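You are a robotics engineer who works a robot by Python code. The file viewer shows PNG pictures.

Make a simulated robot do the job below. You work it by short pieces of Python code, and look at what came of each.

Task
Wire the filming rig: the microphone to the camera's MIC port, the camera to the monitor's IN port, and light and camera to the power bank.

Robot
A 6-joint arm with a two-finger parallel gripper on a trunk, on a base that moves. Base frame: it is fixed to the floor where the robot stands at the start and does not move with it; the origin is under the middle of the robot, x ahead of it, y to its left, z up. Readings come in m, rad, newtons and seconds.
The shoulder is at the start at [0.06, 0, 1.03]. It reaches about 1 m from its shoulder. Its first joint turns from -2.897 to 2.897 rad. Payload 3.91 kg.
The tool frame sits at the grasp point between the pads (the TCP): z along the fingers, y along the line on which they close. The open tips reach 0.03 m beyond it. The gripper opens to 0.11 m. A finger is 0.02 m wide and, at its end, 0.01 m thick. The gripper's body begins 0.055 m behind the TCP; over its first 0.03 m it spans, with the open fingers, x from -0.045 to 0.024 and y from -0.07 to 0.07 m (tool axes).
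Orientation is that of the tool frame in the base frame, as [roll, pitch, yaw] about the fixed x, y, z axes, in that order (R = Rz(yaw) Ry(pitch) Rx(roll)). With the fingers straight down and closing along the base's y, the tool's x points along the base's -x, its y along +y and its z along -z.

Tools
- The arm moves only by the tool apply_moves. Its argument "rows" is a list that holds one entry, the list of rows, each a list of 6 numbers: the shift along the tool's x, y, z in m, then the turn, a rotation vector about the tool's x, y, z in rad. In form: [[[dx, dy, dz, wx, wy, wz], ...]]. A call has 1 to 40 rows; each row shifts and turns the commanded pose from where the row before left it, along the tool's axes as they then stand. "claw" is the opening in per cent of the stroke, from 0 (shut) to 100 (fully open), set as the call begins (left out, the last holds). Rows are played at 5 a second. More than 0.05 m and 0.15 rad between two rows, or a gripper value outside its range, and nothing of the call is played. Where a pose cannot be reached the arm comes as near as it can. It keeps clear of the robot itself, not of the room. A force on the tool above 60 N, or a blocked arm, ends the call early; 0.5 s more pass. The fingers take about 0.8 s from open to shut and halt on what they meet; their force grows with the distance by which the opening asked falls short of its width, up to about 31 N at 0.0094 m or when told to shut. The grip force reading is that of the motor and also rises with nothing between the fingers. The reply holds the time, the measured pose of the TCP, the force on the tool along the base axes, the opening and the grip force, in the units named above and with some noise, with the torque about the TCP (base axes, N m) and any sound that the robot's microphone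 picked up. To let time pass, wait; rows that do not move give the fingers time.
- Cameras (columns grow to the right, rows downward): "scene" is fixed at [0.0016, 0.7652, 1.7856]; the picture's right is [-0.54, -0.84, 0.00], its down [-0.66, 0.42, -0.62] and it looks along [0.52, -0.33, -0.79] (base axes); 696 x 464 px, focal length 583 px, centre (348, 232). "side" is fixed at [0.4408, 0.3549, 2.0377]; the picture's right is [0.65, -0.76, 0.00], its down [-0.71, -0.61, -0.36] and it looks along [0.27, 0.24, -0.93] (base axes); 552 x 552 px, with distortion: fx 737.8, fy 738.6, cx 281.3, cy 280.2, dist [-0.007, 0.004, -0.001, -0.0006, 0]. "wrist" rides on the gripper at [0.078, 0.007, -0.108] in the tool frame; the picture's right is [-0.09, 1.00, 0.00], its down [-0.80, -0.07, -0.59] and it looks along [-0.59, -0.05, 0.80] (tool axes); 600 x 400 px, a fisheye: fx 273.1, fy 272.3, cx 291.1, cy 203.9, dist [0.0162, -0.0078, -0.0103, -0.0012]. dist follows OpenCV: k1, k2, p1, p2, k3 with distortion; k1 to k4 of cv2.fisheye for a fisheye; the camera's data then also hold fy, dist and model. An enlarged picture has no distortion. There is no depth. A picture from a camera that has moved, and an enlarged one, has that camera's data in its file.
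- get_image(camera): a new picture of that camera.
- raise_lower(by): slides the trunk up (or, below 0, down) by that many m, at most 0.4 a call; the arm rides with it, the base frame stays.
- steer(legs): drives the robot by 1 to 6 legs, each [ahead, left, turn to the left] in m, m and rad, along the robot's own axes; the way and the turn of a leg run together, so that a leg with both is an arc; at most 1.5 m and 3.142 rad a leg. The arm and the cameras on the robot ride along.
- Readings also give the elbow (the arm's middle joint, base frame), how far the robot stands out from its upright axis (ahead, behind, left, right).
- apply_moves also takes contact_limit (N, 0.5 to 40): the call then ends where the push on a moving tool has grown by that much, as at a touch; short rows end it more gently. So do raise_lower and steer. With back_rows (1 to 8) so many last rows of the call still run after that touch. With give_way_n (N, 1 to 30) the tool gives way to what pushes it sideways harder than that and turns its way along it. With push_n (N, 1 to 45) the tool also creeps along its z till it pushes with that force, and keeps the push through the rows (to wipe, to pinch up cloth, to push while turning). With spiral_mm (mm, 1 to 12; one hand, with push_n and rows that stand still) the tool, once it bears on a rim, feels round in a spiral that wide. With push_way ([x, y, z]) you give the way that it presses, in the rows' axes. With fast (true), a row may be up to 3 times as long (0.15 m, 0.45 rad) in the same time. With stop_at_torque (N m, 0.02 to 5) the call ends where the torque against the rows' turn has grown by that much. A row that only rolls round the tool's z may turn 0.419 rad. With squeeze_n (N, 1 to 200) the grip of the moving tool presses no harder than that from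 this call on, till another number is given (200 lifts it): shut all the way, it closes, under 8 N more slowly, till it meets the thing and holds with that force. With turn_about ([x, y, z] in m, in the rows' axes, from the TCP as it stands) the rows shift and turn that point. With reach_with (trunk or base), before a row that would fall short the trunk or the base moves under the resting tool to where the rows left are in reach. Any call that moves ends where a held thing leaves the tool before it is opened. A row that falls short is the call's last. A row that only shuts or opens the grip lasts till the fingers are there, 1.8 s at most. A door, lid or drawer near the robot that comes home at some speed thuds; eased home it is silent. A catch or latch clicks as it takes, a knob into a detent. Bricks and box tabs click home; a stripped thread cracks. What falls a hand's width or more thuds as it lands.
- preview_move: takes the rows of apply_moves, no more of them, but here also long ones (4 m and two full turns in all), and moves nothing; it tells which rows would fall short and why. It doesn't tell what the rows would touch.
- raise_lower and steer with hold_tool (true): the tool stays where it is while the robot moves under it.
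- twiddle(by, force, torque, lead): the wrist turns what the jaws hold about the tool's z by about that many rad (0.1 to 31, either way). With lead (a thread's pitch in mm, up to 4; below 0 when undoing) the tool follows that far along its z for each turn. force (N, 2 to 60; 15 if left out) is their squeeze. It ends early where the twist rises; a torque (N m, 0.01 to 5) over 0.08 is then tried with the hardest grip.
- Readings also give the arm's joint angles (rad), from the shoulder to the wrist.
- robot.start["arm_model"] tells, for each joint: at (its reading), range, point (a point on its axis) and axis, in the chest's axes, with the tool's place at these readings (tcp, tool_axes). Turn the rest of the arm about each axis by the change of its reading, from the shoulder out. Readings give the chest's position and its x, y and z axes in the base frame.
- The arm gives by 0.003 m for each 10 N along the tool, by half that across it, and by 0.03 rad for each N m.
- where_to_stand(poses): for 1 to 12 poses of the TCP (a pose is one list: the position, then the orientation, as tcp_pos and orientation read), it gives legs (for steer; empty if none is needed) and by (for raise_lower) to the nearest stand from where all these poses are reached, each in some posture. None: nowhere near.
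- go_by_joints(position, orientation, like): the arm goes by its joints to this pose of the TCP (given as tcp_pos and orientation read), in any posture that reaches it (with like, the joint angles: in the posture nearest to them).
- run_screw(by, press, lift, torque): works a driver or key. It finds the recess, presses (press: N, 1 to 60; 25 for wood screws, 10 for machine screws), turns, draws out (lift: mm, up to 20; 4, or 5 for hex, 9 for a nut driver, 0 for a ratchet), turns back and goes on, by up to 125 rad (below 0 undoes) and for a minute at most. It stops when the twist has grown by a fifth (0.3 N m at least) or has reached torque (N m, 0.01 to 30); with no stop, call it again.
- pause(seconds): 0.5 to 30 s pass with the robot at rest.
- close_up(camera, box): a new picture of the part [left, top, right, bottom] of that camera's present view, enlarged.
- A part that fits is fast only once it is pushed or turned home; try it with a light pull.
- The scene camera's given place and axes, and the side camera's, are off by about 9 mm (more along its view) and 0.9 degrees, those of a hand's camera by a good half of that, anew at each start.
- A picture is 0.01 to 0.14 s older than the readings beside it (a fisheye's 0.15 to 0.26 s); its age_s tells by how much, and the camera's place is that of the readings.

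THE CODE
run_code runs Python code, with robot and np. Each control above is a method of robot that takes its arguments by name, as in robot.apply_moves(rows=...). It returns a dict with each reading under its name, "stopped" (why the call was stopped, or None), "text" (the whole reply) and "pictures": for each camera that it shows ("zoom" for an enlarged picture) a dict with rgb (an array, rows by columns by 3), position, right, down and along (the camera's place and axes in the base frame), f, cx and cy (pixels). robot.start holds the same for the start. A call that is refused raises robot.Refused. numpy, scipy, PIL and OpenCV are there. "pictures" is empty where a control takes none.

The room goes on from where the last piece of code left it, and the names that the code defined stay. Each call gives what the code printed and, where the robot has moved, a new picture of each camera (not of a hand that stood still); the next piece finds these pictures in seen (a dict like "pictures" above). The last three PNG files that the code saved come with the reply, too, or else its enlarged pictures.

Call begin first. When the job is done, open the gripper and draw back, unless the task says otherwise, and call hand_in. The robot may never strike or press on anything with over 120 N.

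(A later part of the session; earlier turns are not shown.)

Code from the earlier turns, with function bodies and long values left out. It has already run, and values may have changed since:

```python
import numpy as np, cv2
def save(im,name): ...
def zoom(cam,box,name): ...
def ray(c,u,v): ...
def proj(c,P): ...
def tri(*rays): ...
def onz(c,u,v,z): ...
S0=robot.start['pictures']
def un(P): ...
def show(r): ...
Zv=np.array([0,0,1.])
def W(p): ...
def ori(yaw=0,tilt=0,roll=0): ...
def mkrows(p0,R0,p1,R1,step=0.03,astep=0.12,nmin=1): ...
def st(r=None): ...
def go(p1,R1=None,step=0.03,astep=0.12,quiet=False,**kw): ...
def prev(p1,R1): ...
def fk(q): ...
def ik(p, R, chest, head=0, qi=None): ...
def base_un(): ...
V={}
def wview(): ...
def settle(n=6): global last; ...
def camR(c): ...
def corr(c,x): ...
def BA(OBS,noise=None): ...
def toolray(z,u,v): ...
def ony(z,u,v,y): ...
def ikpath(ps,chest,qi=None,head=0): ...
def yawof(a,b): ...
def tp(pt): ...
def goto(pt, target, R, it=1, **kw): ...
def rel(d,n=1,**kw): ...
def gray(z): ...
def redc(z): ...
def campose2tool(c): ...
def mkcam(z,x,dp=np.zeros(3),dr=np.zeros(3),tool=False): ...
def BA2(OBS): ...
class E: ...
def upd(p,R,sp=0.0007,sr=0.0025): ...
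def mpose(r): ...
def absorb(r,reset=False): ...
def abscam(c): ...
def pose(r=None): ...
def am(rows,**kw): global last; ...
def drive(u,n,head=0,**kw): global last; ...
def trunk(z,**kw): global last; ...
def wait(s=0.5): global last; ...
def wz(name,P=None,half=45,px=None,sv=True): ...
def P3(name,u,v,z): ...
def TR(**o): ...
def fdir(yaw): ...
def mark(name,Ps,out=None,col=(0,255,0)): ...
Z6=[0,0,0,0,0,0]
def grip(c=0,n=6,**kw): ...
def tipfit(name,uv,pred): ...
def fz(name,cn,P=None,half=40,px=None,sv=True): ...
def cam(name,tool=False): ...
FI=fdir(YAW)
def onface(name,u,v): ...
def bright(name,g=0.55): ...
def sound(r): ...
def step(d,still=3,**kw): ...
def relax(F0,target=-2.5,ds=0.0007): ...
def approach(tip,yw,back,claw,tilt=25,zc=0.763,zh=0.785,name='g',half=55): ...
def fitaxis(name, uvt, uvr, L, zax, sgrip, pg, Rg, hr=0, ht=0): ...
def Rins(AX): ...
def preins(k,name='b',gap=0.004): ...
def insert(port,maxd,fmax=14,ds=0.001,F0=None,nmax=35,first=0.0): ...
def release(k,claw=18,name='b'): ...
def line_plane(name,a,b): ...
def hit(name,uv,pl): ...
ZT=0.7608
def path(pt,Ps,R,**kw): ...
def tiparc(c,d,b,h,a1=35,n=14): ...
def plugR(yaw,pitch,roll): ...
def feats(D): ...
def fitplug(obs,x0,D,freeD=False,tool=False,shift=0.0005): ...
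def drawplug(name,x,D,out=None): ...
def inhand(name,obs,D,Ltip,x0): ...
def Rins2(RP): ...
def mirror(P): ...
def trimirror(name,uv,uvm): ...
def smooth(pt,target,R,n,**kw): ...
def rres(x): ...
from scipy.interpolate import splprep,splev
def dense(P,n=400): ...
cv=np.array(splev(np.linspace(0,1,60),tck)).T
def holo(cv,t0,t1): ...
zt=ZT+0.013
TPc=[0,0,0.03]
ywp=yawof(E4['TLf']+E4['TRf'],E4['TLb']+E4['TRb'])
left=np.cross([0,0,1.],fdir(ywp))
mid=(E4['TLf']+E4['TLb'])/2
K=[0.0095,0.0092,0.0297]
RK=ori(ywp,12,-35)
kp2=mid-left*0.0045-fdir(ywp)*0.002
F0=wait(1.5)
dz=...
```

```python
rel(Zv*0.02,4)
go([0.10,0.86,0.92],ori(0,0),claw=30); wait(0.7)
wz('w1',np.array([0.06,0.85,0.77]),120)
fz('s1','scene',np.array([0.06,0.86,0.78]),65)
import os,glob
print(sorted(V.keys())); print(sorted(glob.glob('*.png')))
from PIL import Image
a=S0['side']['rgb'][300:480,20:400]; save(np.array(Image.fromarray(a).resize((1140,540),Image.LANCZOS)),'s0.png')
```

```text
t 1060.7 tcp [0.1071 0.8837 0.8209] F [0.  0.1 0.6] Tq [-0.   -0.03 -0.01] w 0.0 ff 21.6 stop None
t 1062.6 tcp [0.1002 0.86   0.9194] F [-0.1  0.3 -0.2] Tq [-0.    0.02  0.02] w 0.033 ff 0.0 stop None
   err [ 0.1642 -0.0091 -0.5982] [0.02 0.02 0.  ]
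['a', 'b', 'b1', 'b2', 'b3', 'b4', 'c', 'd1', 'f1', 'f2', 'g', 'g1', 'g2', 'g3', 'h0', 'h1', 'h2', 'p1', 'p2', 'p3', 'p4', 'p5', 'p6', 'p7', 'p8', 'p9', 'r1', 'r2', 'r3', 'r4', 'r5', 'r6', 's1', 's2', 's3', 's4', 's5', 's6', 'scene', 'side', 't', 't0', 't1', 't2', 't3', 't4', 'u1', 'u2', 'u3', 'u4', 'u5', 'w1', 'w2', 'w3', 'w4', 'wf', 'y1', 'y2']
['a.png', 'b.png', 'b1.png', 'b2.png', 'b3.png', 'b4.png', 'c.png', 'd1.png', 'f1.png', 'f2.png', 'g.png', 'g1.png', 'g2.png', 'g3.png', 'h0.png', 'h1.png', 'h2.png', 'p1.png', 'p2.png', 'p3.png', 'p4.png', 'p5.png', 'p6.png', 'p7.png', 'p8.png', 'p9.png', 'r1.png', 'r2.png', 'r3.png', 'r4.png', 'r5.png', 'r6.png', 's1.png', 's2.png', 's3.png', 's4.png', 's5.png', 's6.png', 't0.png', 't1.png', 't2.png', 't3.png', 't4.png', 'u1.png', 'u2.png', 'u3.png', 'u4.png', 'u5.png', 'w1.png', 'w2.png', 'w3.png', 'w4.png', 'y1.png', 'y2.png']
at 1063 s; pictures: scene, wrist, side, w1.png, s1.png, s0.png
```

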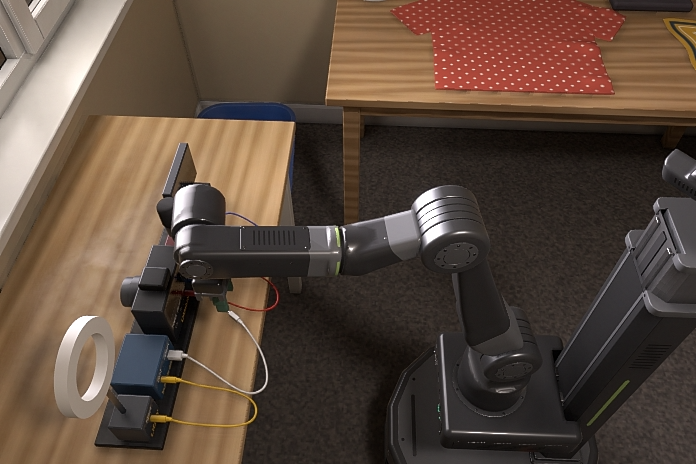

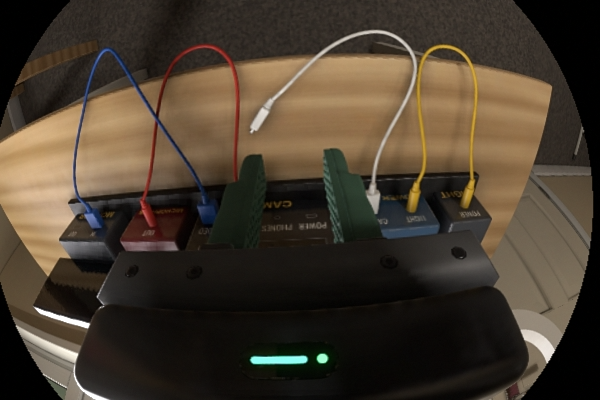

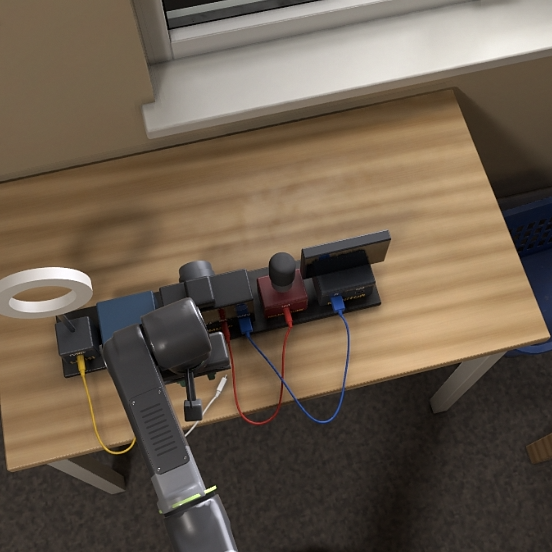

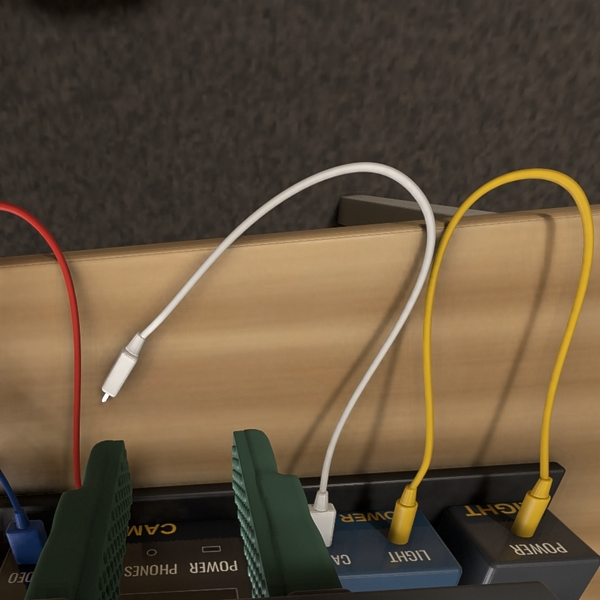

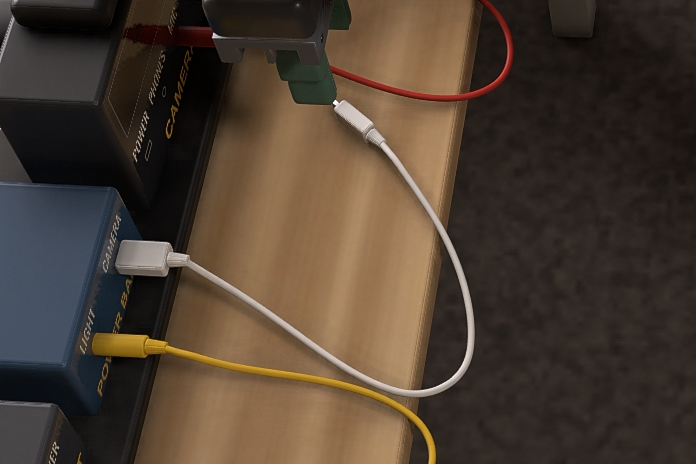

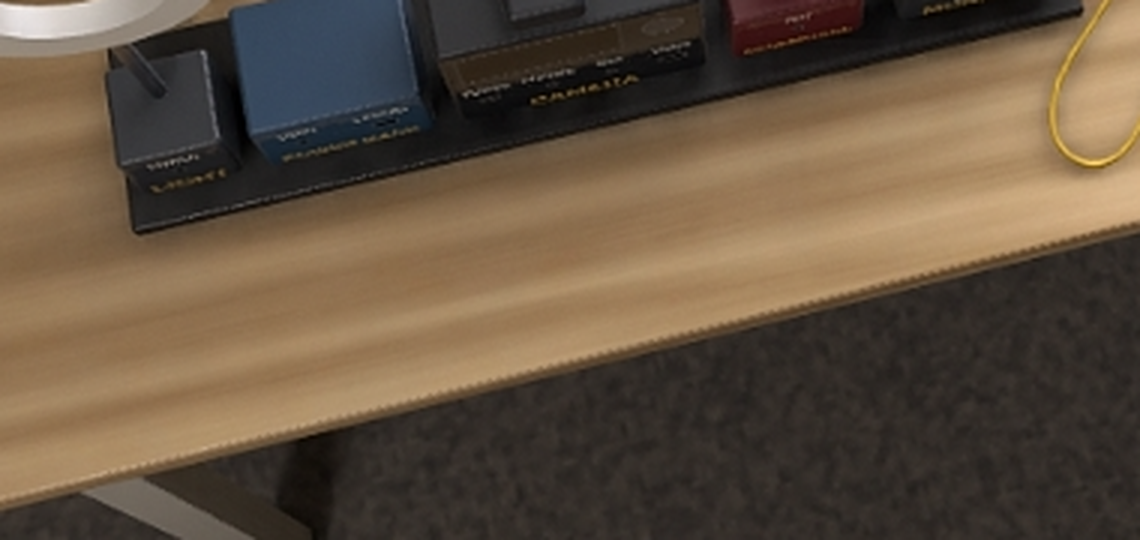

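```python
save(S0['side']['rgb'],'s0.png')
def curve3(sp,wp,sn='s1',wn='w1'):
    sd,wd=dense(np.array(sp,float),120),dense(np.array(wp,float),400)
    cs,cw=cam(sn),cam(wn)
    rs=[ray(cs,*x) for x in sd]; rw=[ray(cw,*x) for x in wd]
    Os,Ds=np.array([r[0] for r in rs]),np.array([r[1] for r in rs]); Ow,Dw=np.array([r[0] for r in rw]),np.array([r[1] for r in rw])
    X=np.cross(Ds[:,None],Dw[None]); X/=np.linalg.norm(X,axis=2,keepdims=True)
    C=np.abs(X@(Os[0]-Ow[0]))
    A=np.full(C.shape,np.inf);A[0,0]=0;Bk=np.zeros(C.shape,int)
    for i in range(1,len(sd)):
        for j in range(len(wd)):
            lo=max(0,j-9); k=np.arange(lo,j+1); cc=A[i-1,k]+6e-5*(j-k-3.3)**2
            m=np.argmin(cc);A[i,j]=cc[m]+C[i,j];Bk[i,j]=k[m]
    j=len(wd)-1;Q=[]
    for i in range(len(sd)-1,-1,-1):
        Q.append(un(tri(rs[i],rw[j])[0])); j=Bk[i,j]
    Q=np.array(Q[::-1]); tck,_=splprep(Q.T,s=len(Q)*0.0012**2); return np.array(splev(np.linspace(0,1,60),tck)).T
cv1=cv.copy()
cv2_=curve3([(188,263),(230,289),(280,323),(330,357),(375,384),(410,394),(445,385),(466,362),(472,330),(465,290),(448,245),(425,203),(400,166),(382,144)],
 [(323,492),(330,455),(350,405),(382,355),(410,305),(428,255),(428,212),(408,180),(370,166),(325,174),(280,197),(235,232),(190,283),(160,319),(140,337)])
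print(cv2_[::4].round(3),np.linalg.norm(np.diff(cv2_,axis=0),axis=1).sum(), holo(cv2_,-FI,fdir(-38)))
```

```text
[[ 0.026  0.934  0.806]
 [ 0.021  0.915  0.792]
 [ 0.012  0.897  0.785]
 [ 0.002  0.88   0.781]
 [-0.009  0.86   0.777]
 [-0.019  0.839  0.772]
 [-0.022  0.82   0.766]
 [-0.016  0.803  0.76 ]
 [ 0.002  0.792  0.754]
 [ 0.023  0.79   0.748]
 [ 0.042  0.797  0.744]
 [ 0.06   0.806  0.75 ]
 [ 0.076  0.816  0.76 ]
 [ 0.092  0.828  0.77 ]
 [ 0.108  0.842  0.773]] 0.32157292812145194 24.043054449582794
at 1063 s; pictures: s0.png
```

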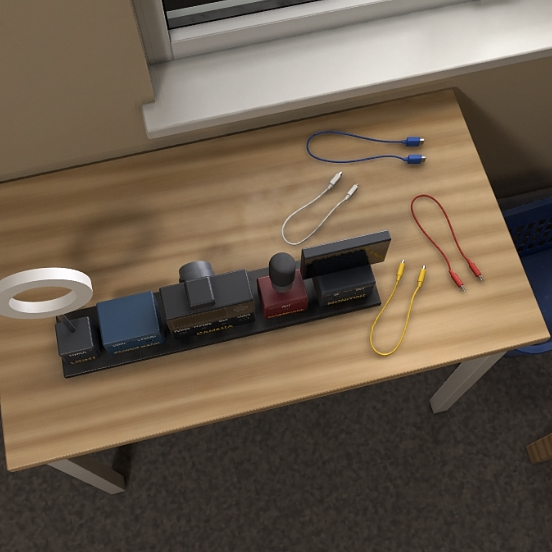

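View /tmp

```text
4.0K	/tmp
```

```python
names=['w2','w3','w4','wf','u1','u2','u3','u4','u5','s2','s3','s4','s5','s6','r1','r2','y1','y2','h0','f1','f2','g1','g3','a']
import cv2
tiles=[]
for n in names:
    a=np.array(Image.fromarray(V[n]['rgb']).resize((260,260),Image.LANCZOS)).copy()
    cv2.putText(a,n,(5,20),cv2.FONT_HERSHEY_SIMPLEX,0.7,(0,255,0),2); tiles.append(a)
save(np.vstack([np.hstack(tiles[i:i+6]) for i in range(0,24,6)]),'sheet.png')
```

```text
at 1063 s; pictures: sheet.png
```

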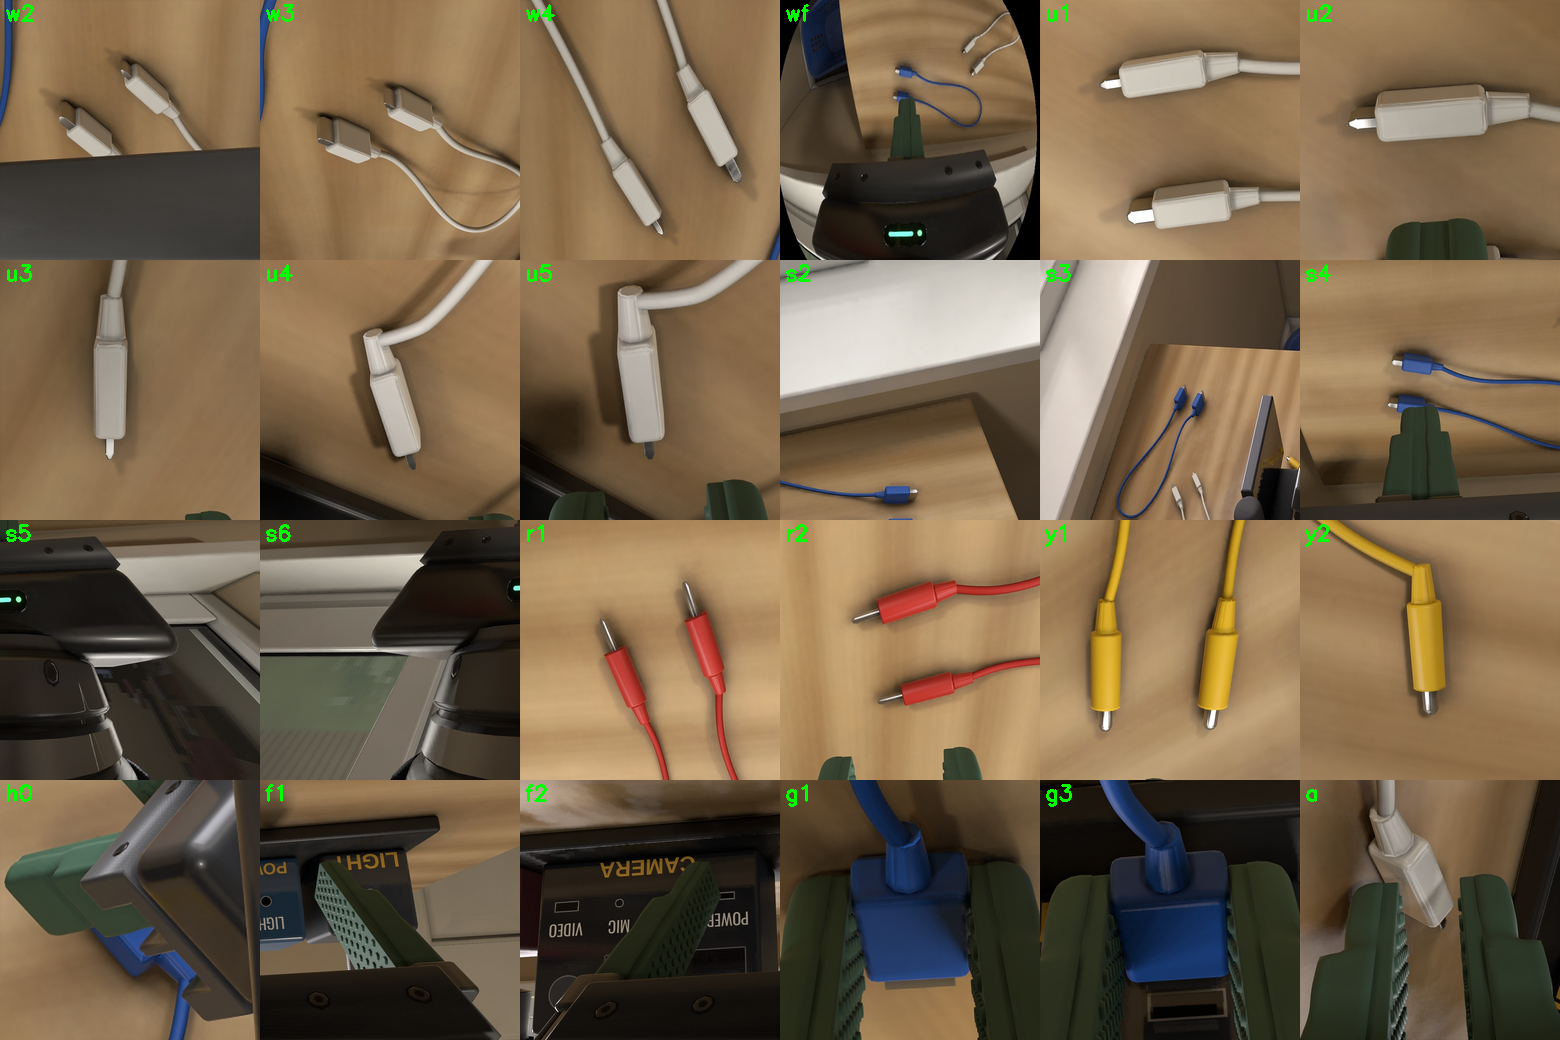

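```python
c=np.array([0.134,0.868,ZT+0.007]); yw=-38
goto(TPc,[c[0],c[1],ZT+0.04],ori(yw,5),claw=15,step=0.015); wait(0.6)
wz('t2',c,35)
```

```text
t 1065.1 tcp [0.1324 0.8661 0.8304] F [-0.1 -0.8 -0.6] Tq [ 0.   -0.02  0.01] w 0.0161 ff 0.1 stop None
   pt err mm [ 0.06  0.21 -0.27] rot [ 0.01 -0.01 -0.02]
at 1066 s; pictures: scene, wrist, side, t2.png
```

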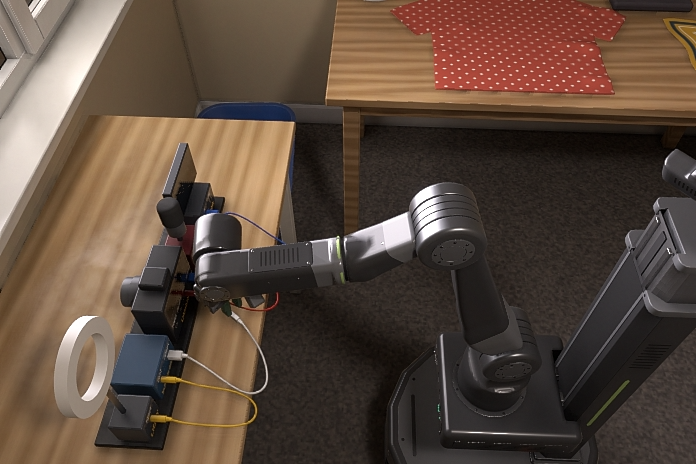

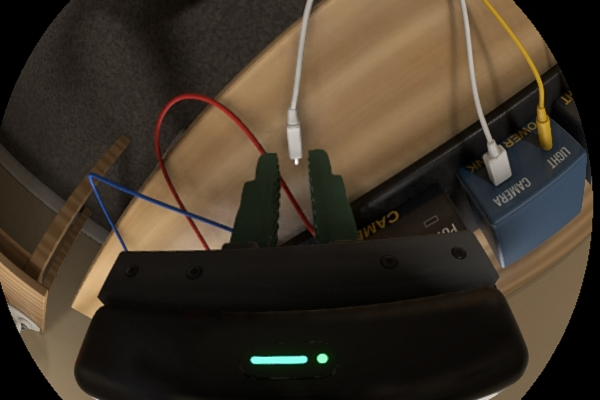

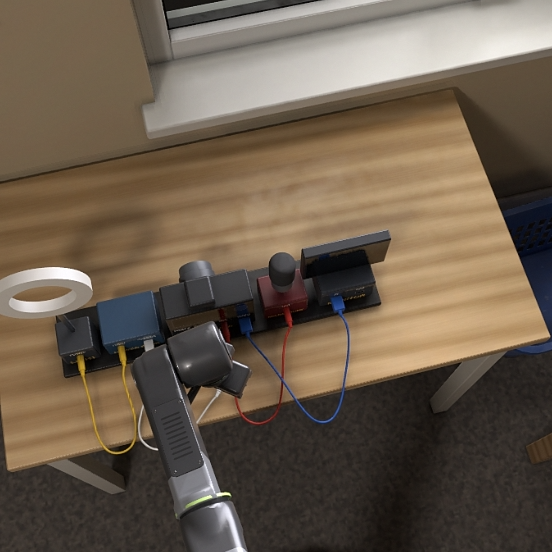

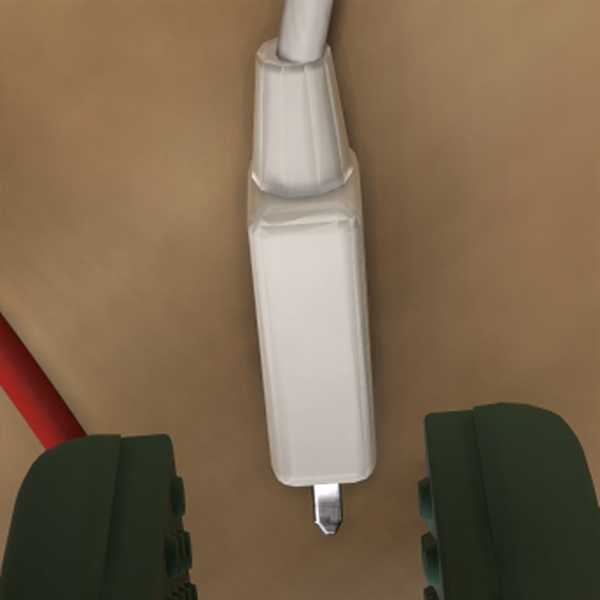

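```python
fr=P3('t2',325,483,zt); bk=P3('t2',305,222,zt); yw=yawof(fr,bk); print(fr,bk,yw)
g=(fr+bk)/2-fdir(yw)*0.001; Rg0=ori(yw,4)
goto(TPc,[g[0],g[1],ZT+0.02],Rg0,step=0.005)
goto(TPc,[g[0],g[1],ZT+0.0092],Rg0,step=0.003,contact_limit=4); wait(0.5)
r=am([Z6]*8,claw=0,squeeze_n=10); st(); wait(0.5)
pg,Rg=pose(); print((tp(TPc)[2]-ZT)*1000)
rel(Zv*0.008,4); wait(0.5)
wz('g2',px=(293,165),half=45)
```

```text
[0.1415 0.879  0.7738] [0.1268 0.8604 0.7738] -38.45224602655145
t 1066.8 tcp [0.1321 0.8675 0.8106] F [0.2 0.5 0.5] Tq [ 0.04  0.   -0.02] w 0.0161 ff 0.1 stop None
   pt err mm [-0.11  0.23 -0.11] rot [ 0.02 -0.02 -0.01]
t 1068.1 tcp [0.132  0.8673 0.7999] F [ 0.6  0.  -0.4] Tq [-0.01 -0.01 -0.01] w 0.0161 ff 0.1 stop None
   pt err mm [-0.23 -0.04 -0.02] rot [ 0.02 -0.02 -0.01]
t 1070.9 tcp [0.1318 0.8672 0.7999] F [0.1 1.2 0. ] Tq [0.03 0.01 0.  ] w 0.0079 ff 14.2 stop None
9.222486789828732
t 1072.5 tcp [0.1319 0.867  0.8078] F [ 0.2 -0.3 -1.4] Tq [ 0.01 -0.01 -0.02] w 0.0079 ff 14.0 stop None
at 1073 s; pictures: scene, wrist, side, g2.png
```

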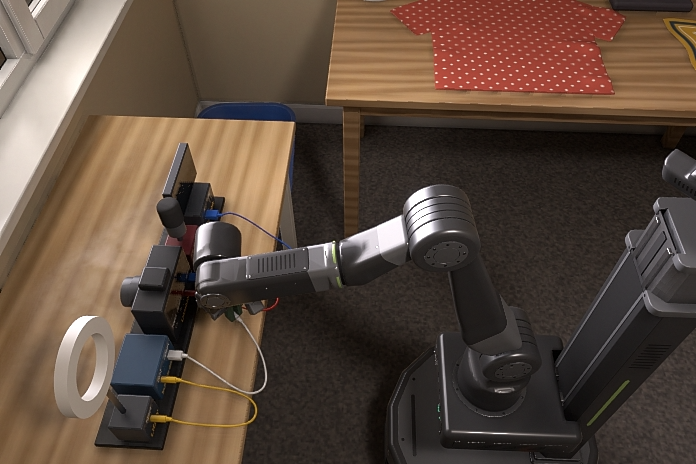

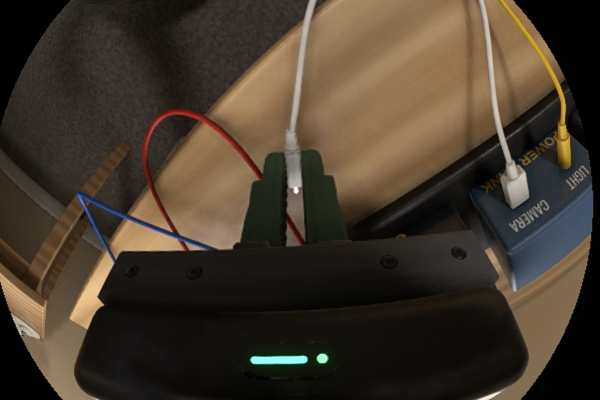

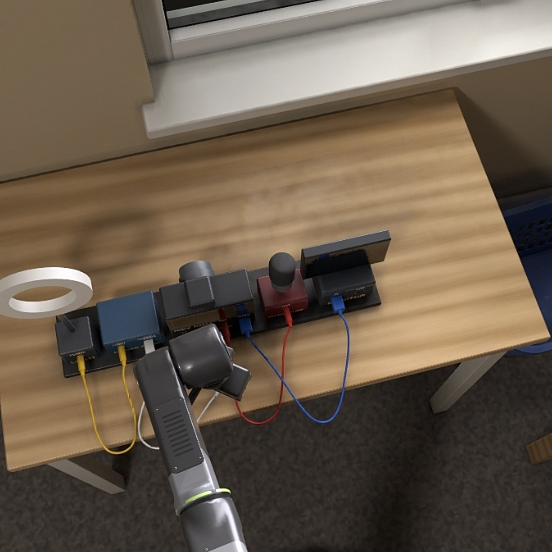

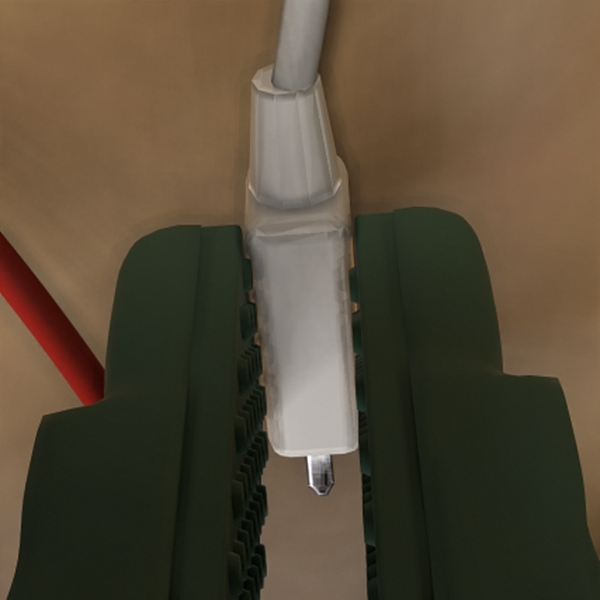

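```python
goto(TPc,[0.10,0.876,ZT+0.02],ori(-30,4),step=0.004,astep=0.04)
goto(TPc,[0.062,0.880,ZT+0.02],ori(-20,4,20),step=0.004,astep=0.04)
RR=ori(-20,4,43)
goto(TPc,[0.060,0.880,ZT+0.02],RR,step=0.004,astep=0.05); F0=wait(1)
wz('g2',px=(293,165),half=45); fz('s1','scene',np.array([0.05,0.86,0.78]),65)
```

```text
t 1075.1 tcp [0.099  0.8742 0.8109] F [ 0.   0.  -0.8] Tq [0.02 0.01 0.05] w 0.0079 ff 14.0 stop None
   pt err mm [ 0.05 -0.02  0.14] rot [-0.02  0.   -0.01]
t 1077.6 tcp [0.071  0.8746 0.809 ] F [ 1.1 -0.1 -0.7] Tq [0.   0.05 0.01] w 0.0079 ff 14.8 stop None
   pt err mm [0.13 0.09 0.05] rot [0.01 0.01 0.01]
t 1079.8 tcp [0.0784 0.8713 0.8027] F [-0.8 -0.1 -0.4] Tq [ 0.02  0.02 -0.04] w 0.0079 ff 14.4 stop None
   pt err mm [-0.03  0.2  -0.03] rot [0.01 0.   0.01]
at 1081 s; pictures: scene, wrist, side, g2.png, s1.png
```

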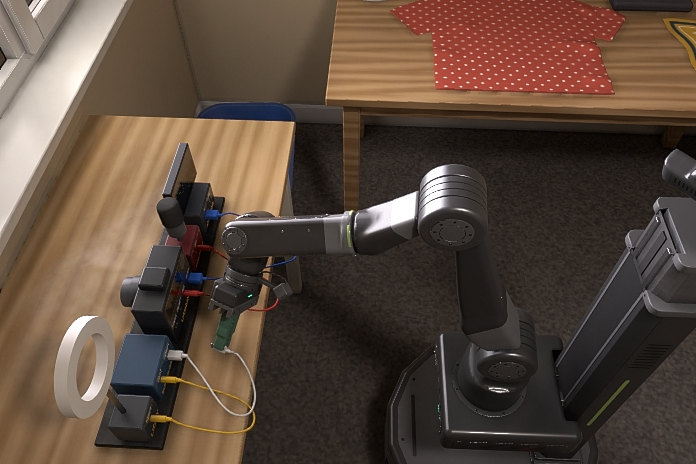

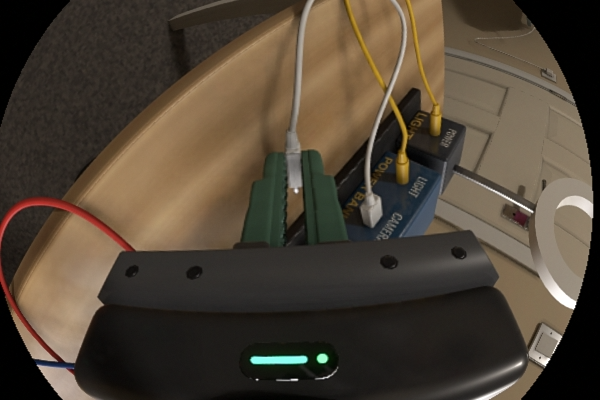

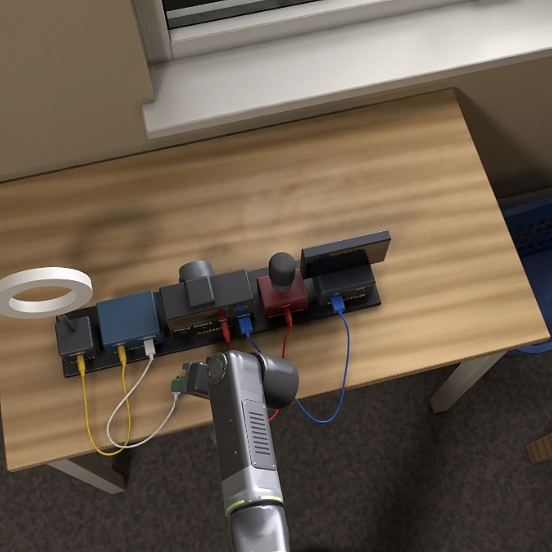

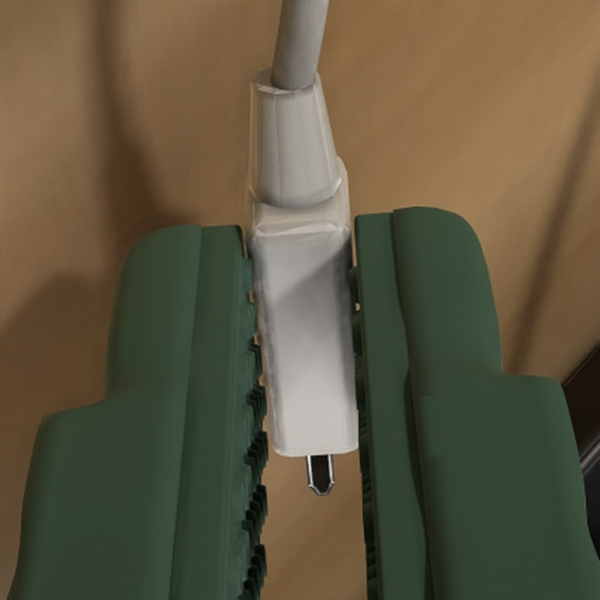

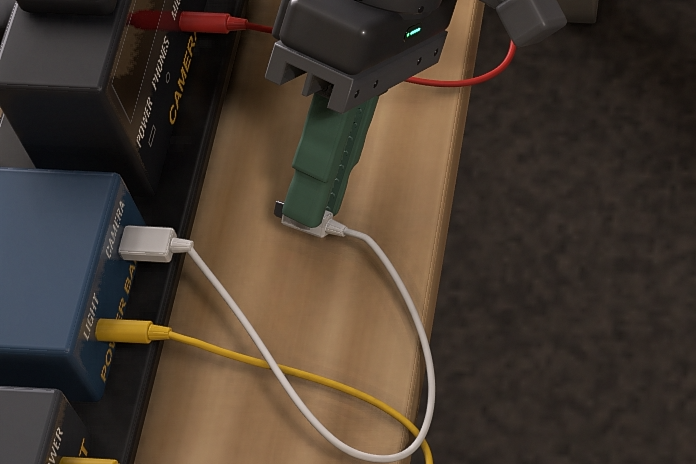

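```python
goto(TPc,[0.060,0.880,ZT+0.0125],RR,step=0.002); F0=wait(1.5)
for i in range(8):
    F,r=step(-Zv*0.0006,still=5)
    print(i,(F-F0).round(2),(tp(TPc)[2]-ZT)*1000,r['width'])
    if (F-F0)[2]>1.2: break
wz('g2',px=(293,165),half=45)
```

```text
t 1082.0 tcp [0.0785 0.8711 0.7952] F [0.2 0.3 0.1] Tq [0.02 0.01 0.03] w 0.0079 ff 14.1 stop None
   pt err mm [0.04 0.09 0.  ] rot [0.01 0.   0.01]
0 [-0.41 -0.29 -0.6 ] 12.038526282313388 0.0079
1 [-0.36  0.85  1.1 ] 11.438526282313454 0.0079
2 [ 1.11  0.17 -0.9 ] 10.83852628231352 0.0079
3 [-0.37  0.35  0.5 ] 10.67277310322423 0.0079
4 [1.29 0.43 0.1 ] 10.04683495872738 0.0079
5 [0.09 0.92 0.9 ] 9.340018194019638 0.0079
6 [2.41 1.09 4.7 ] 8.740018194019704 0.0079
at 1093 s; pictures: scene, wrist, side, g2.png
```

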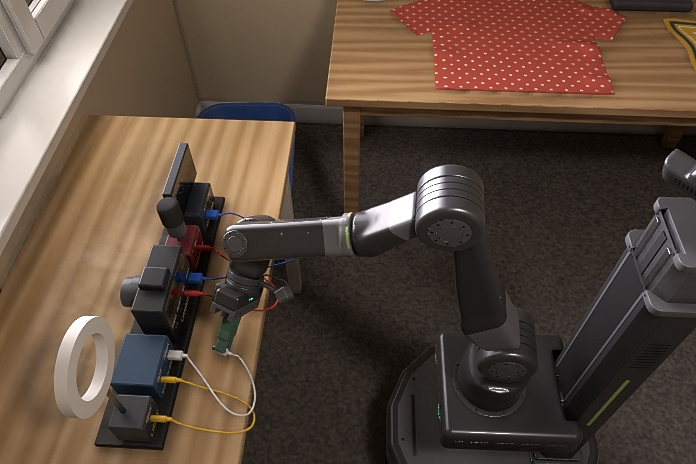

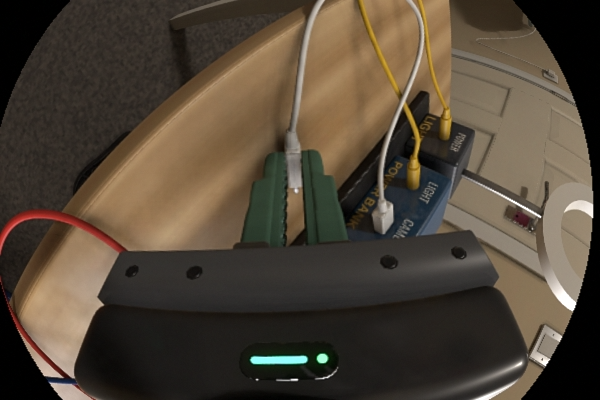

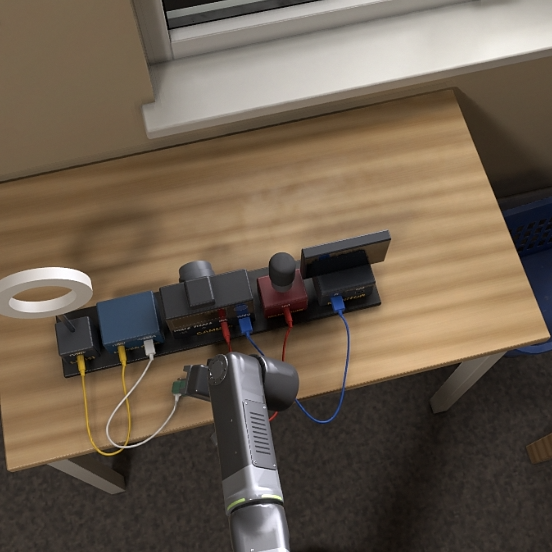

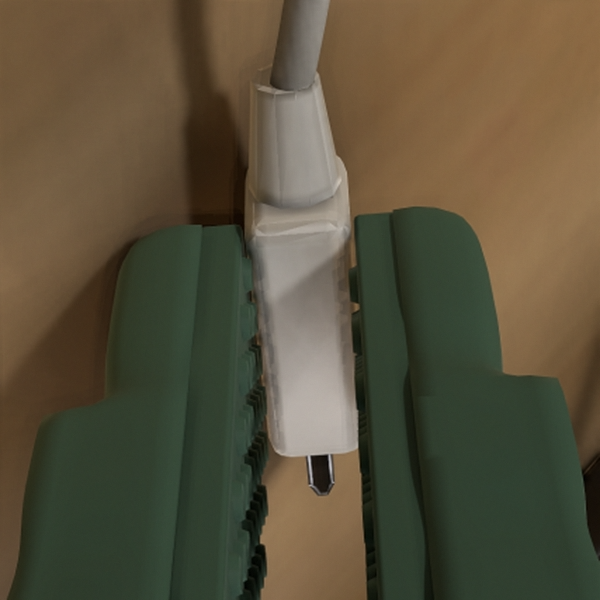

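```python
F,r=step(Zv*0.0013,still=4); print(F-F0,(tp(TPc)[2]-ZT)*1000)
r=am([Z6]*6,claw=10.5,squeeze_n=200); st(); print(wait(1)-F0)
wz('g2',px=(293,165),half=45); fz('s1','scene',np.array([0.06,0.88,0.77]),25)
```

```text
[-0.1496  0.3842  0.3   ] 10.019312490142319
t 1095.1 tcp [0.0786 0.8712 0.7927] F [-1.1  0.1  2. ] Tq [ 0.06  0.05 -0.02] w 0.011 ff 0.1 stop None
[-1.2546  0.2142  3.2   ]
at 1096 s; pictures: scene, wrist, side, g2.png, s1.png
```

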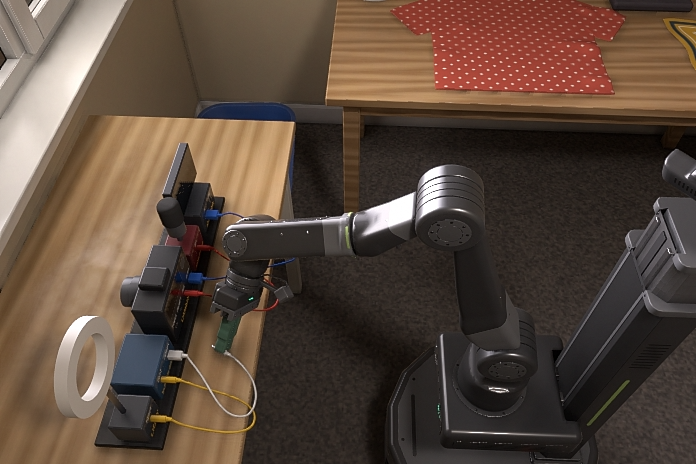

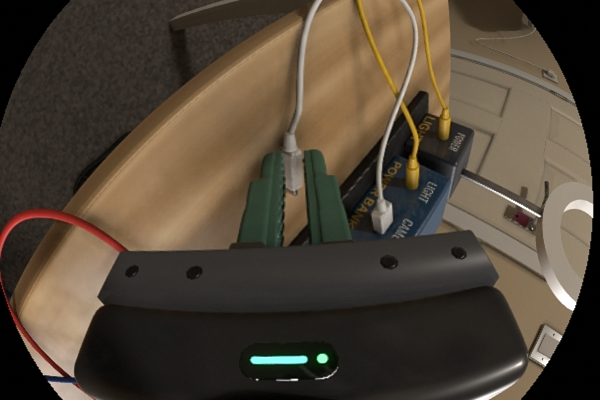

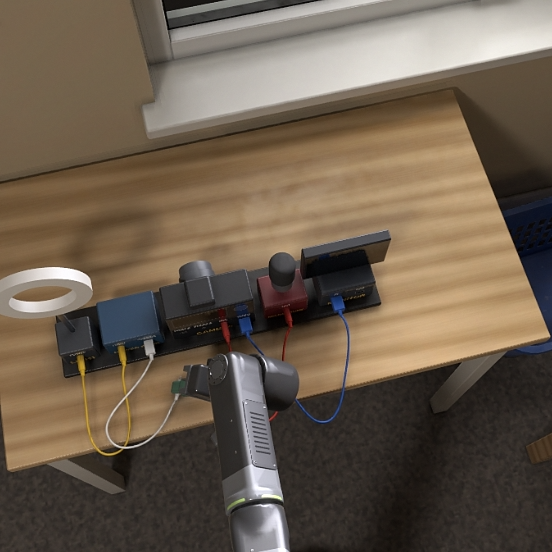

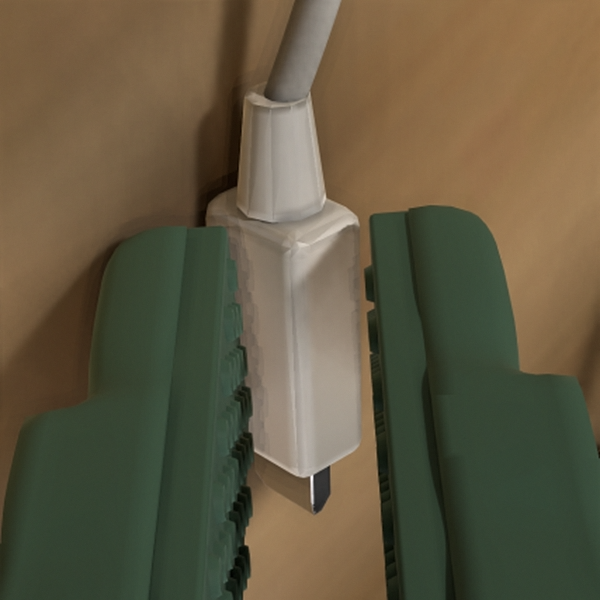

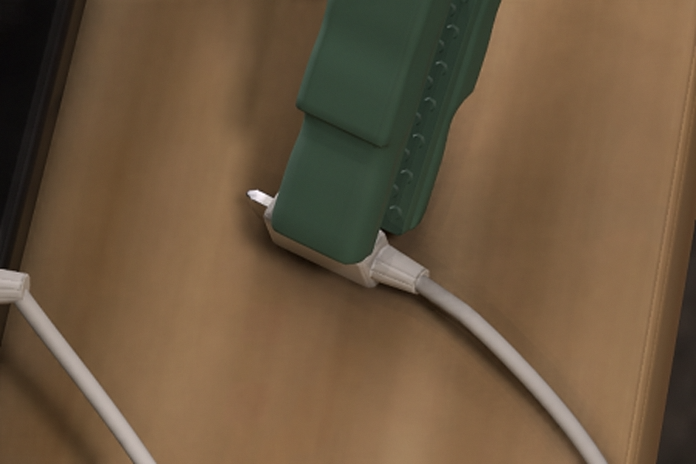

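```python
p,R=pose(); z=un(R[:,2])
rel(-z*0.005+Zv*0.001,3)
rel(-z*0.02+Zv*0.003,4)
wait(0.5)
wz('t1',np.array([0.057,0.88,ZT+0.007]),40)
goto(TPc,[0.058,0.88,ZT+0.04],ori(-22,5),claw=15,step=0.008,astep=0.08); wait(0.6)
wz('t2',np.array([0.057,0.88,ZT+0.007]),35)
fz('s1','scene',np.array([0.03,0.86,0.78]),65)
for n,(a,b) in dict(u4=((148,192),(114,80)),u5=((127,182),(110,35)),u3=((110,177),(113,38))).items():
    s=V[n]['rgb'].shape[0]/260
    print(n,P3(n,a[0]*s,a[1]*s,zt),P3(n,b[0]*s,b[1]*s,ZT+0.008))
```

```text
t 1097.0 tcp [0.0815 0.8695 0.7973] F [-0.4  0.1 -0.6] Tq [0.04 0.01 0.  ] w 0.0116 ff 0.1 stop None
t 1098.2 tcp [0.0936 0.8635 0.8147] F [-0.7 -0.6  0.2] Tq [-0.02 -0.    0.01] w 0.0116 ff 0.1 stop None
t 1101.1 tcp [0.057  0.8775 0.8308] F [-0.1 -0.4  0.1] Tq [0.01 0.02 0.01] w 0.016 ff 0.0 stop None
   pt err mm [-0.05 -0.07  0.13] rot [-0.04 -0.01 -0.01]
u4 [0.0718 0.9209 0.7738] [0.0938 0.8961 0.7688]
u5 [0.0733 0.9227 0.7738] [0.0962 0.8964 0.7688]
u3 [0.4849 1.1667 0.7738] [0.4545 1.1505 0.7688]
at 1102 s; pictures: scene, wrist, side, t1.png, t2.png, s1.png
```

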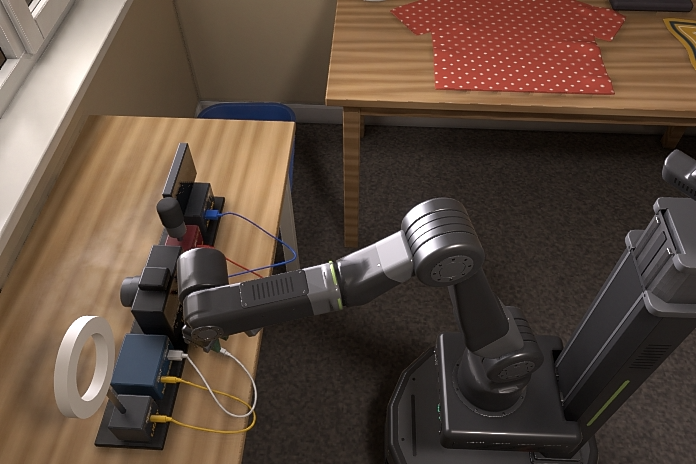

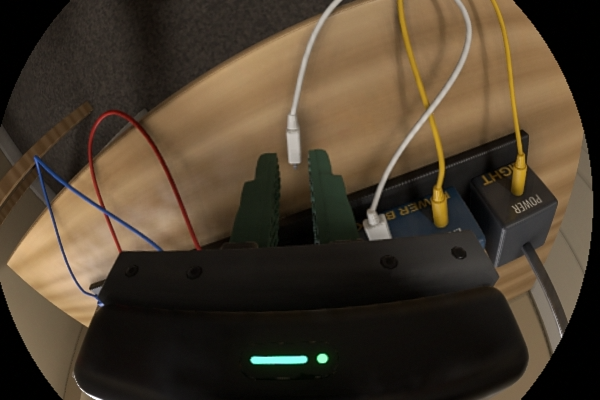

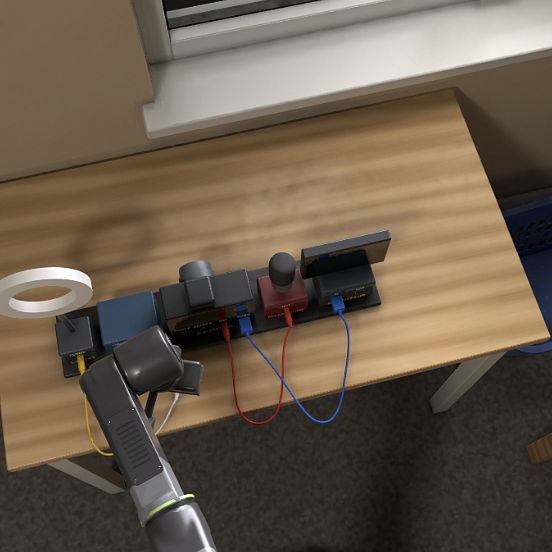

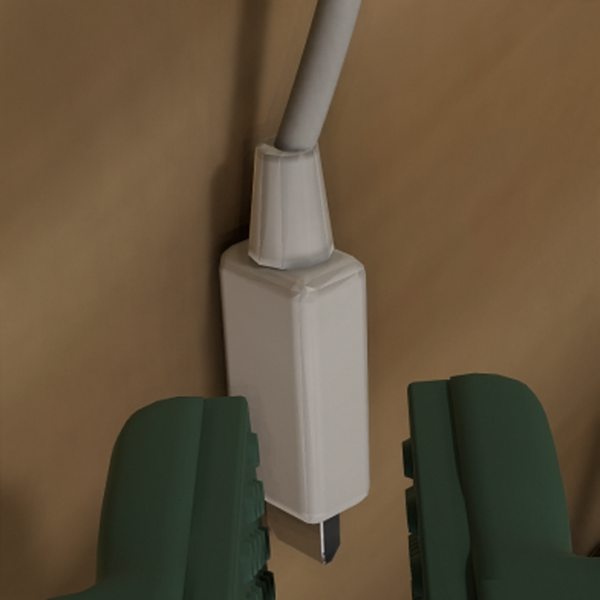

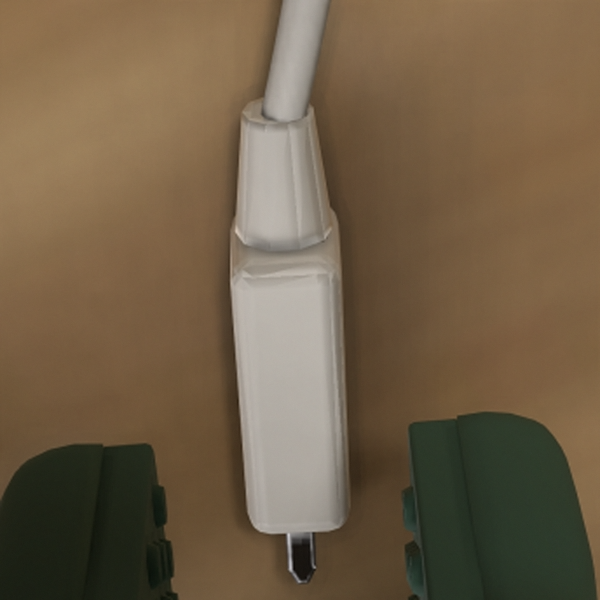

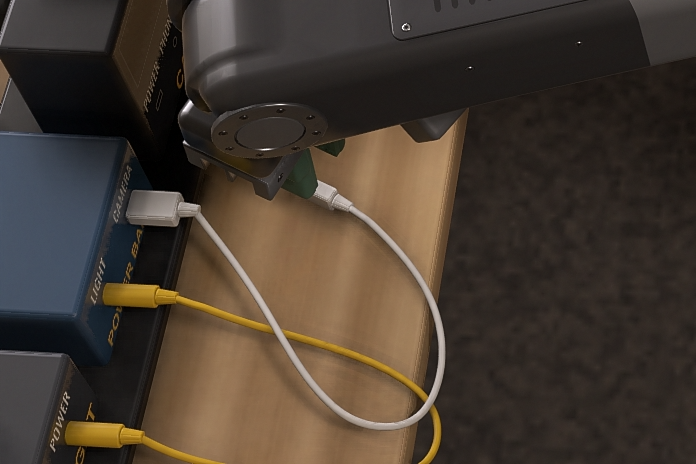

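```python
fr=P3('t2',299,532,zt); bk=P3('t2',287,276,zt); ywp=yawof(fr,bk); print(fr,bk,ywp,np.linalg.norm(fr-bk))
left=np.cross([0,0,1.],fdir(ywp))
print((P3('t2',344,400,zt)-(fr+bk)/2)@left,(P3('t2',238,400,zt)-(fr+bk)/2)@left)
RK=ori(ywp,1,23); KE=[0,0.0075,0.0292]
kp=(fr+bk)/2+left*(0.00425-0.0035)
goto(KE,kp+[0,0,0.018],RK,claw=14,step=0.006,astep=0.06)
goto(KE,kp+[0,0,0.002],RK,step=0.003); F0=wait(1.5)
wz('t3',px=(295,160),half=35); fz('s1','scene',np.array([0.055,0.88,0.77]),22)
```

```text
[0.0647 0.896  0.7738] [0.0549 0.8741 0.7738] -24.083451829015537 0.024064213906075393
0.004237873625885246 -0.004536275648483305
t 1103.5 tcp [0.0756 0.8775 0.8156] F [-0.2  0.5 -0.5] Tq [0.   0.01 0.01] w 0.016 ff 0.1 stop None
   pt err mm [ 0.03  0.07 -0.1 ] rot [ 0.02  0.01 -0.01]
t 1105.0 tcp [0.0754 0.8774 0.7999] F [-0.  -1.  -0.8] Tq [0.04 0.   0.01] w 0.016 ff 0.2 stop None
   pt err mm [-0.17 -0.02  0.2 ] rot [ 0.02  0.   -0.01]
at 1107 s; pictures: scene, wrist, side, t3.png, s1.png
```

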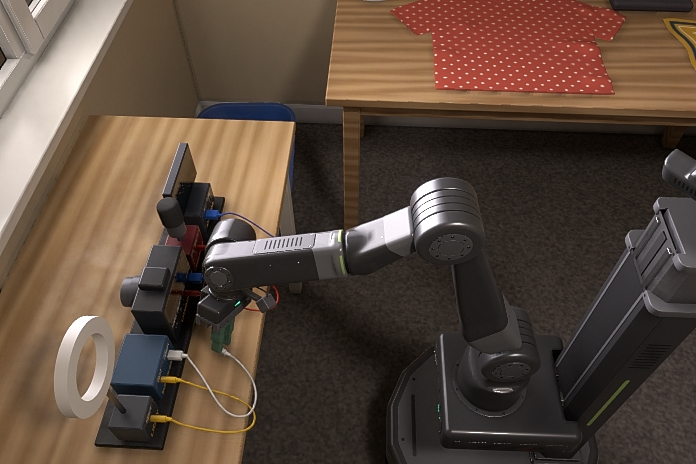

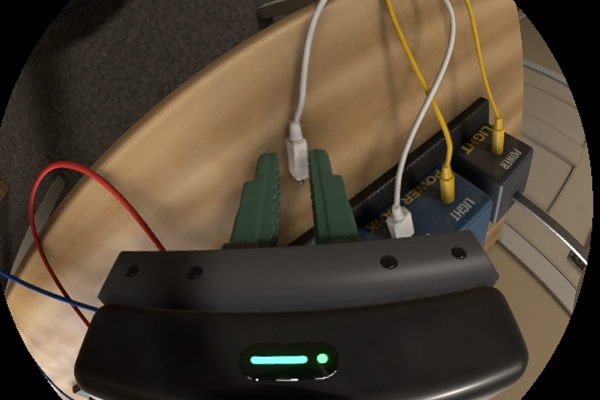

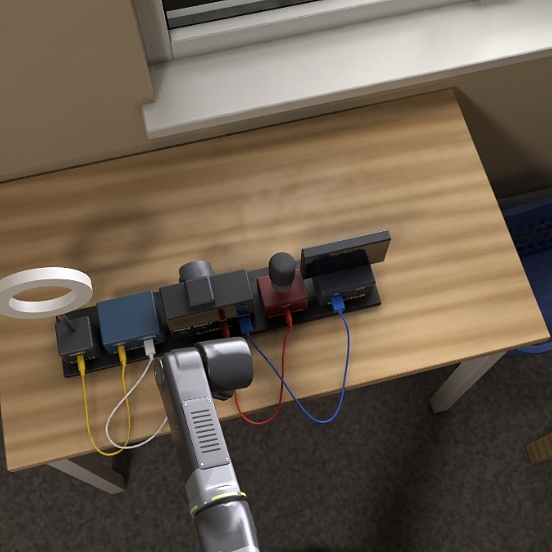

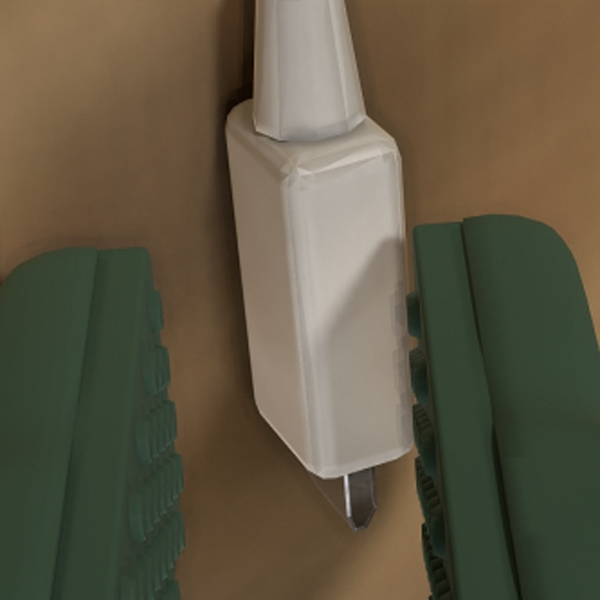

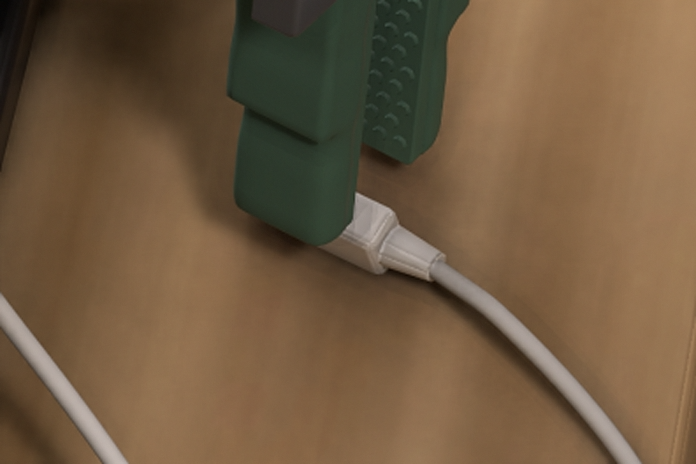

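```python
for nm,uv,z_ in [('TLb',(402,155),zt),('TLf',(414,450),zt),('TRb',(293,178),zt),('TRf',(314,478),zt),('BRb',(224,115),ZT),('BRf',(256,410),ZT)]:
    P=P3('t3',*uv,z_); print(nm,P,((P-kp)@left*1000).round(2),((P-kp)@fdir(ywp)*1000).round(2))
mark('t3',[tp([0.01,0.008,0.0292]),tp([0.01,-0.008,0.0292]),tp([-0.01,0.008,0.0292]),fr,bk])
```

```text
TLb [0.0521 0.8747 0.7738] 2.01 -12.55
TLf [0.0619 0.8958 0.7738] 1.72 10.64
TRb [0.0592 0.8711 0.7738] -5.95 -12.99
TRf [0.0691 0.8923 0.7738] -6.3 10.41
BRb [0.0591 0.8717 0.7608] -5.62 -12.49
BRf [0.0689 0.8938 0.7608] -5.51 11.73
at 1107 s; pictures: t3.png
```

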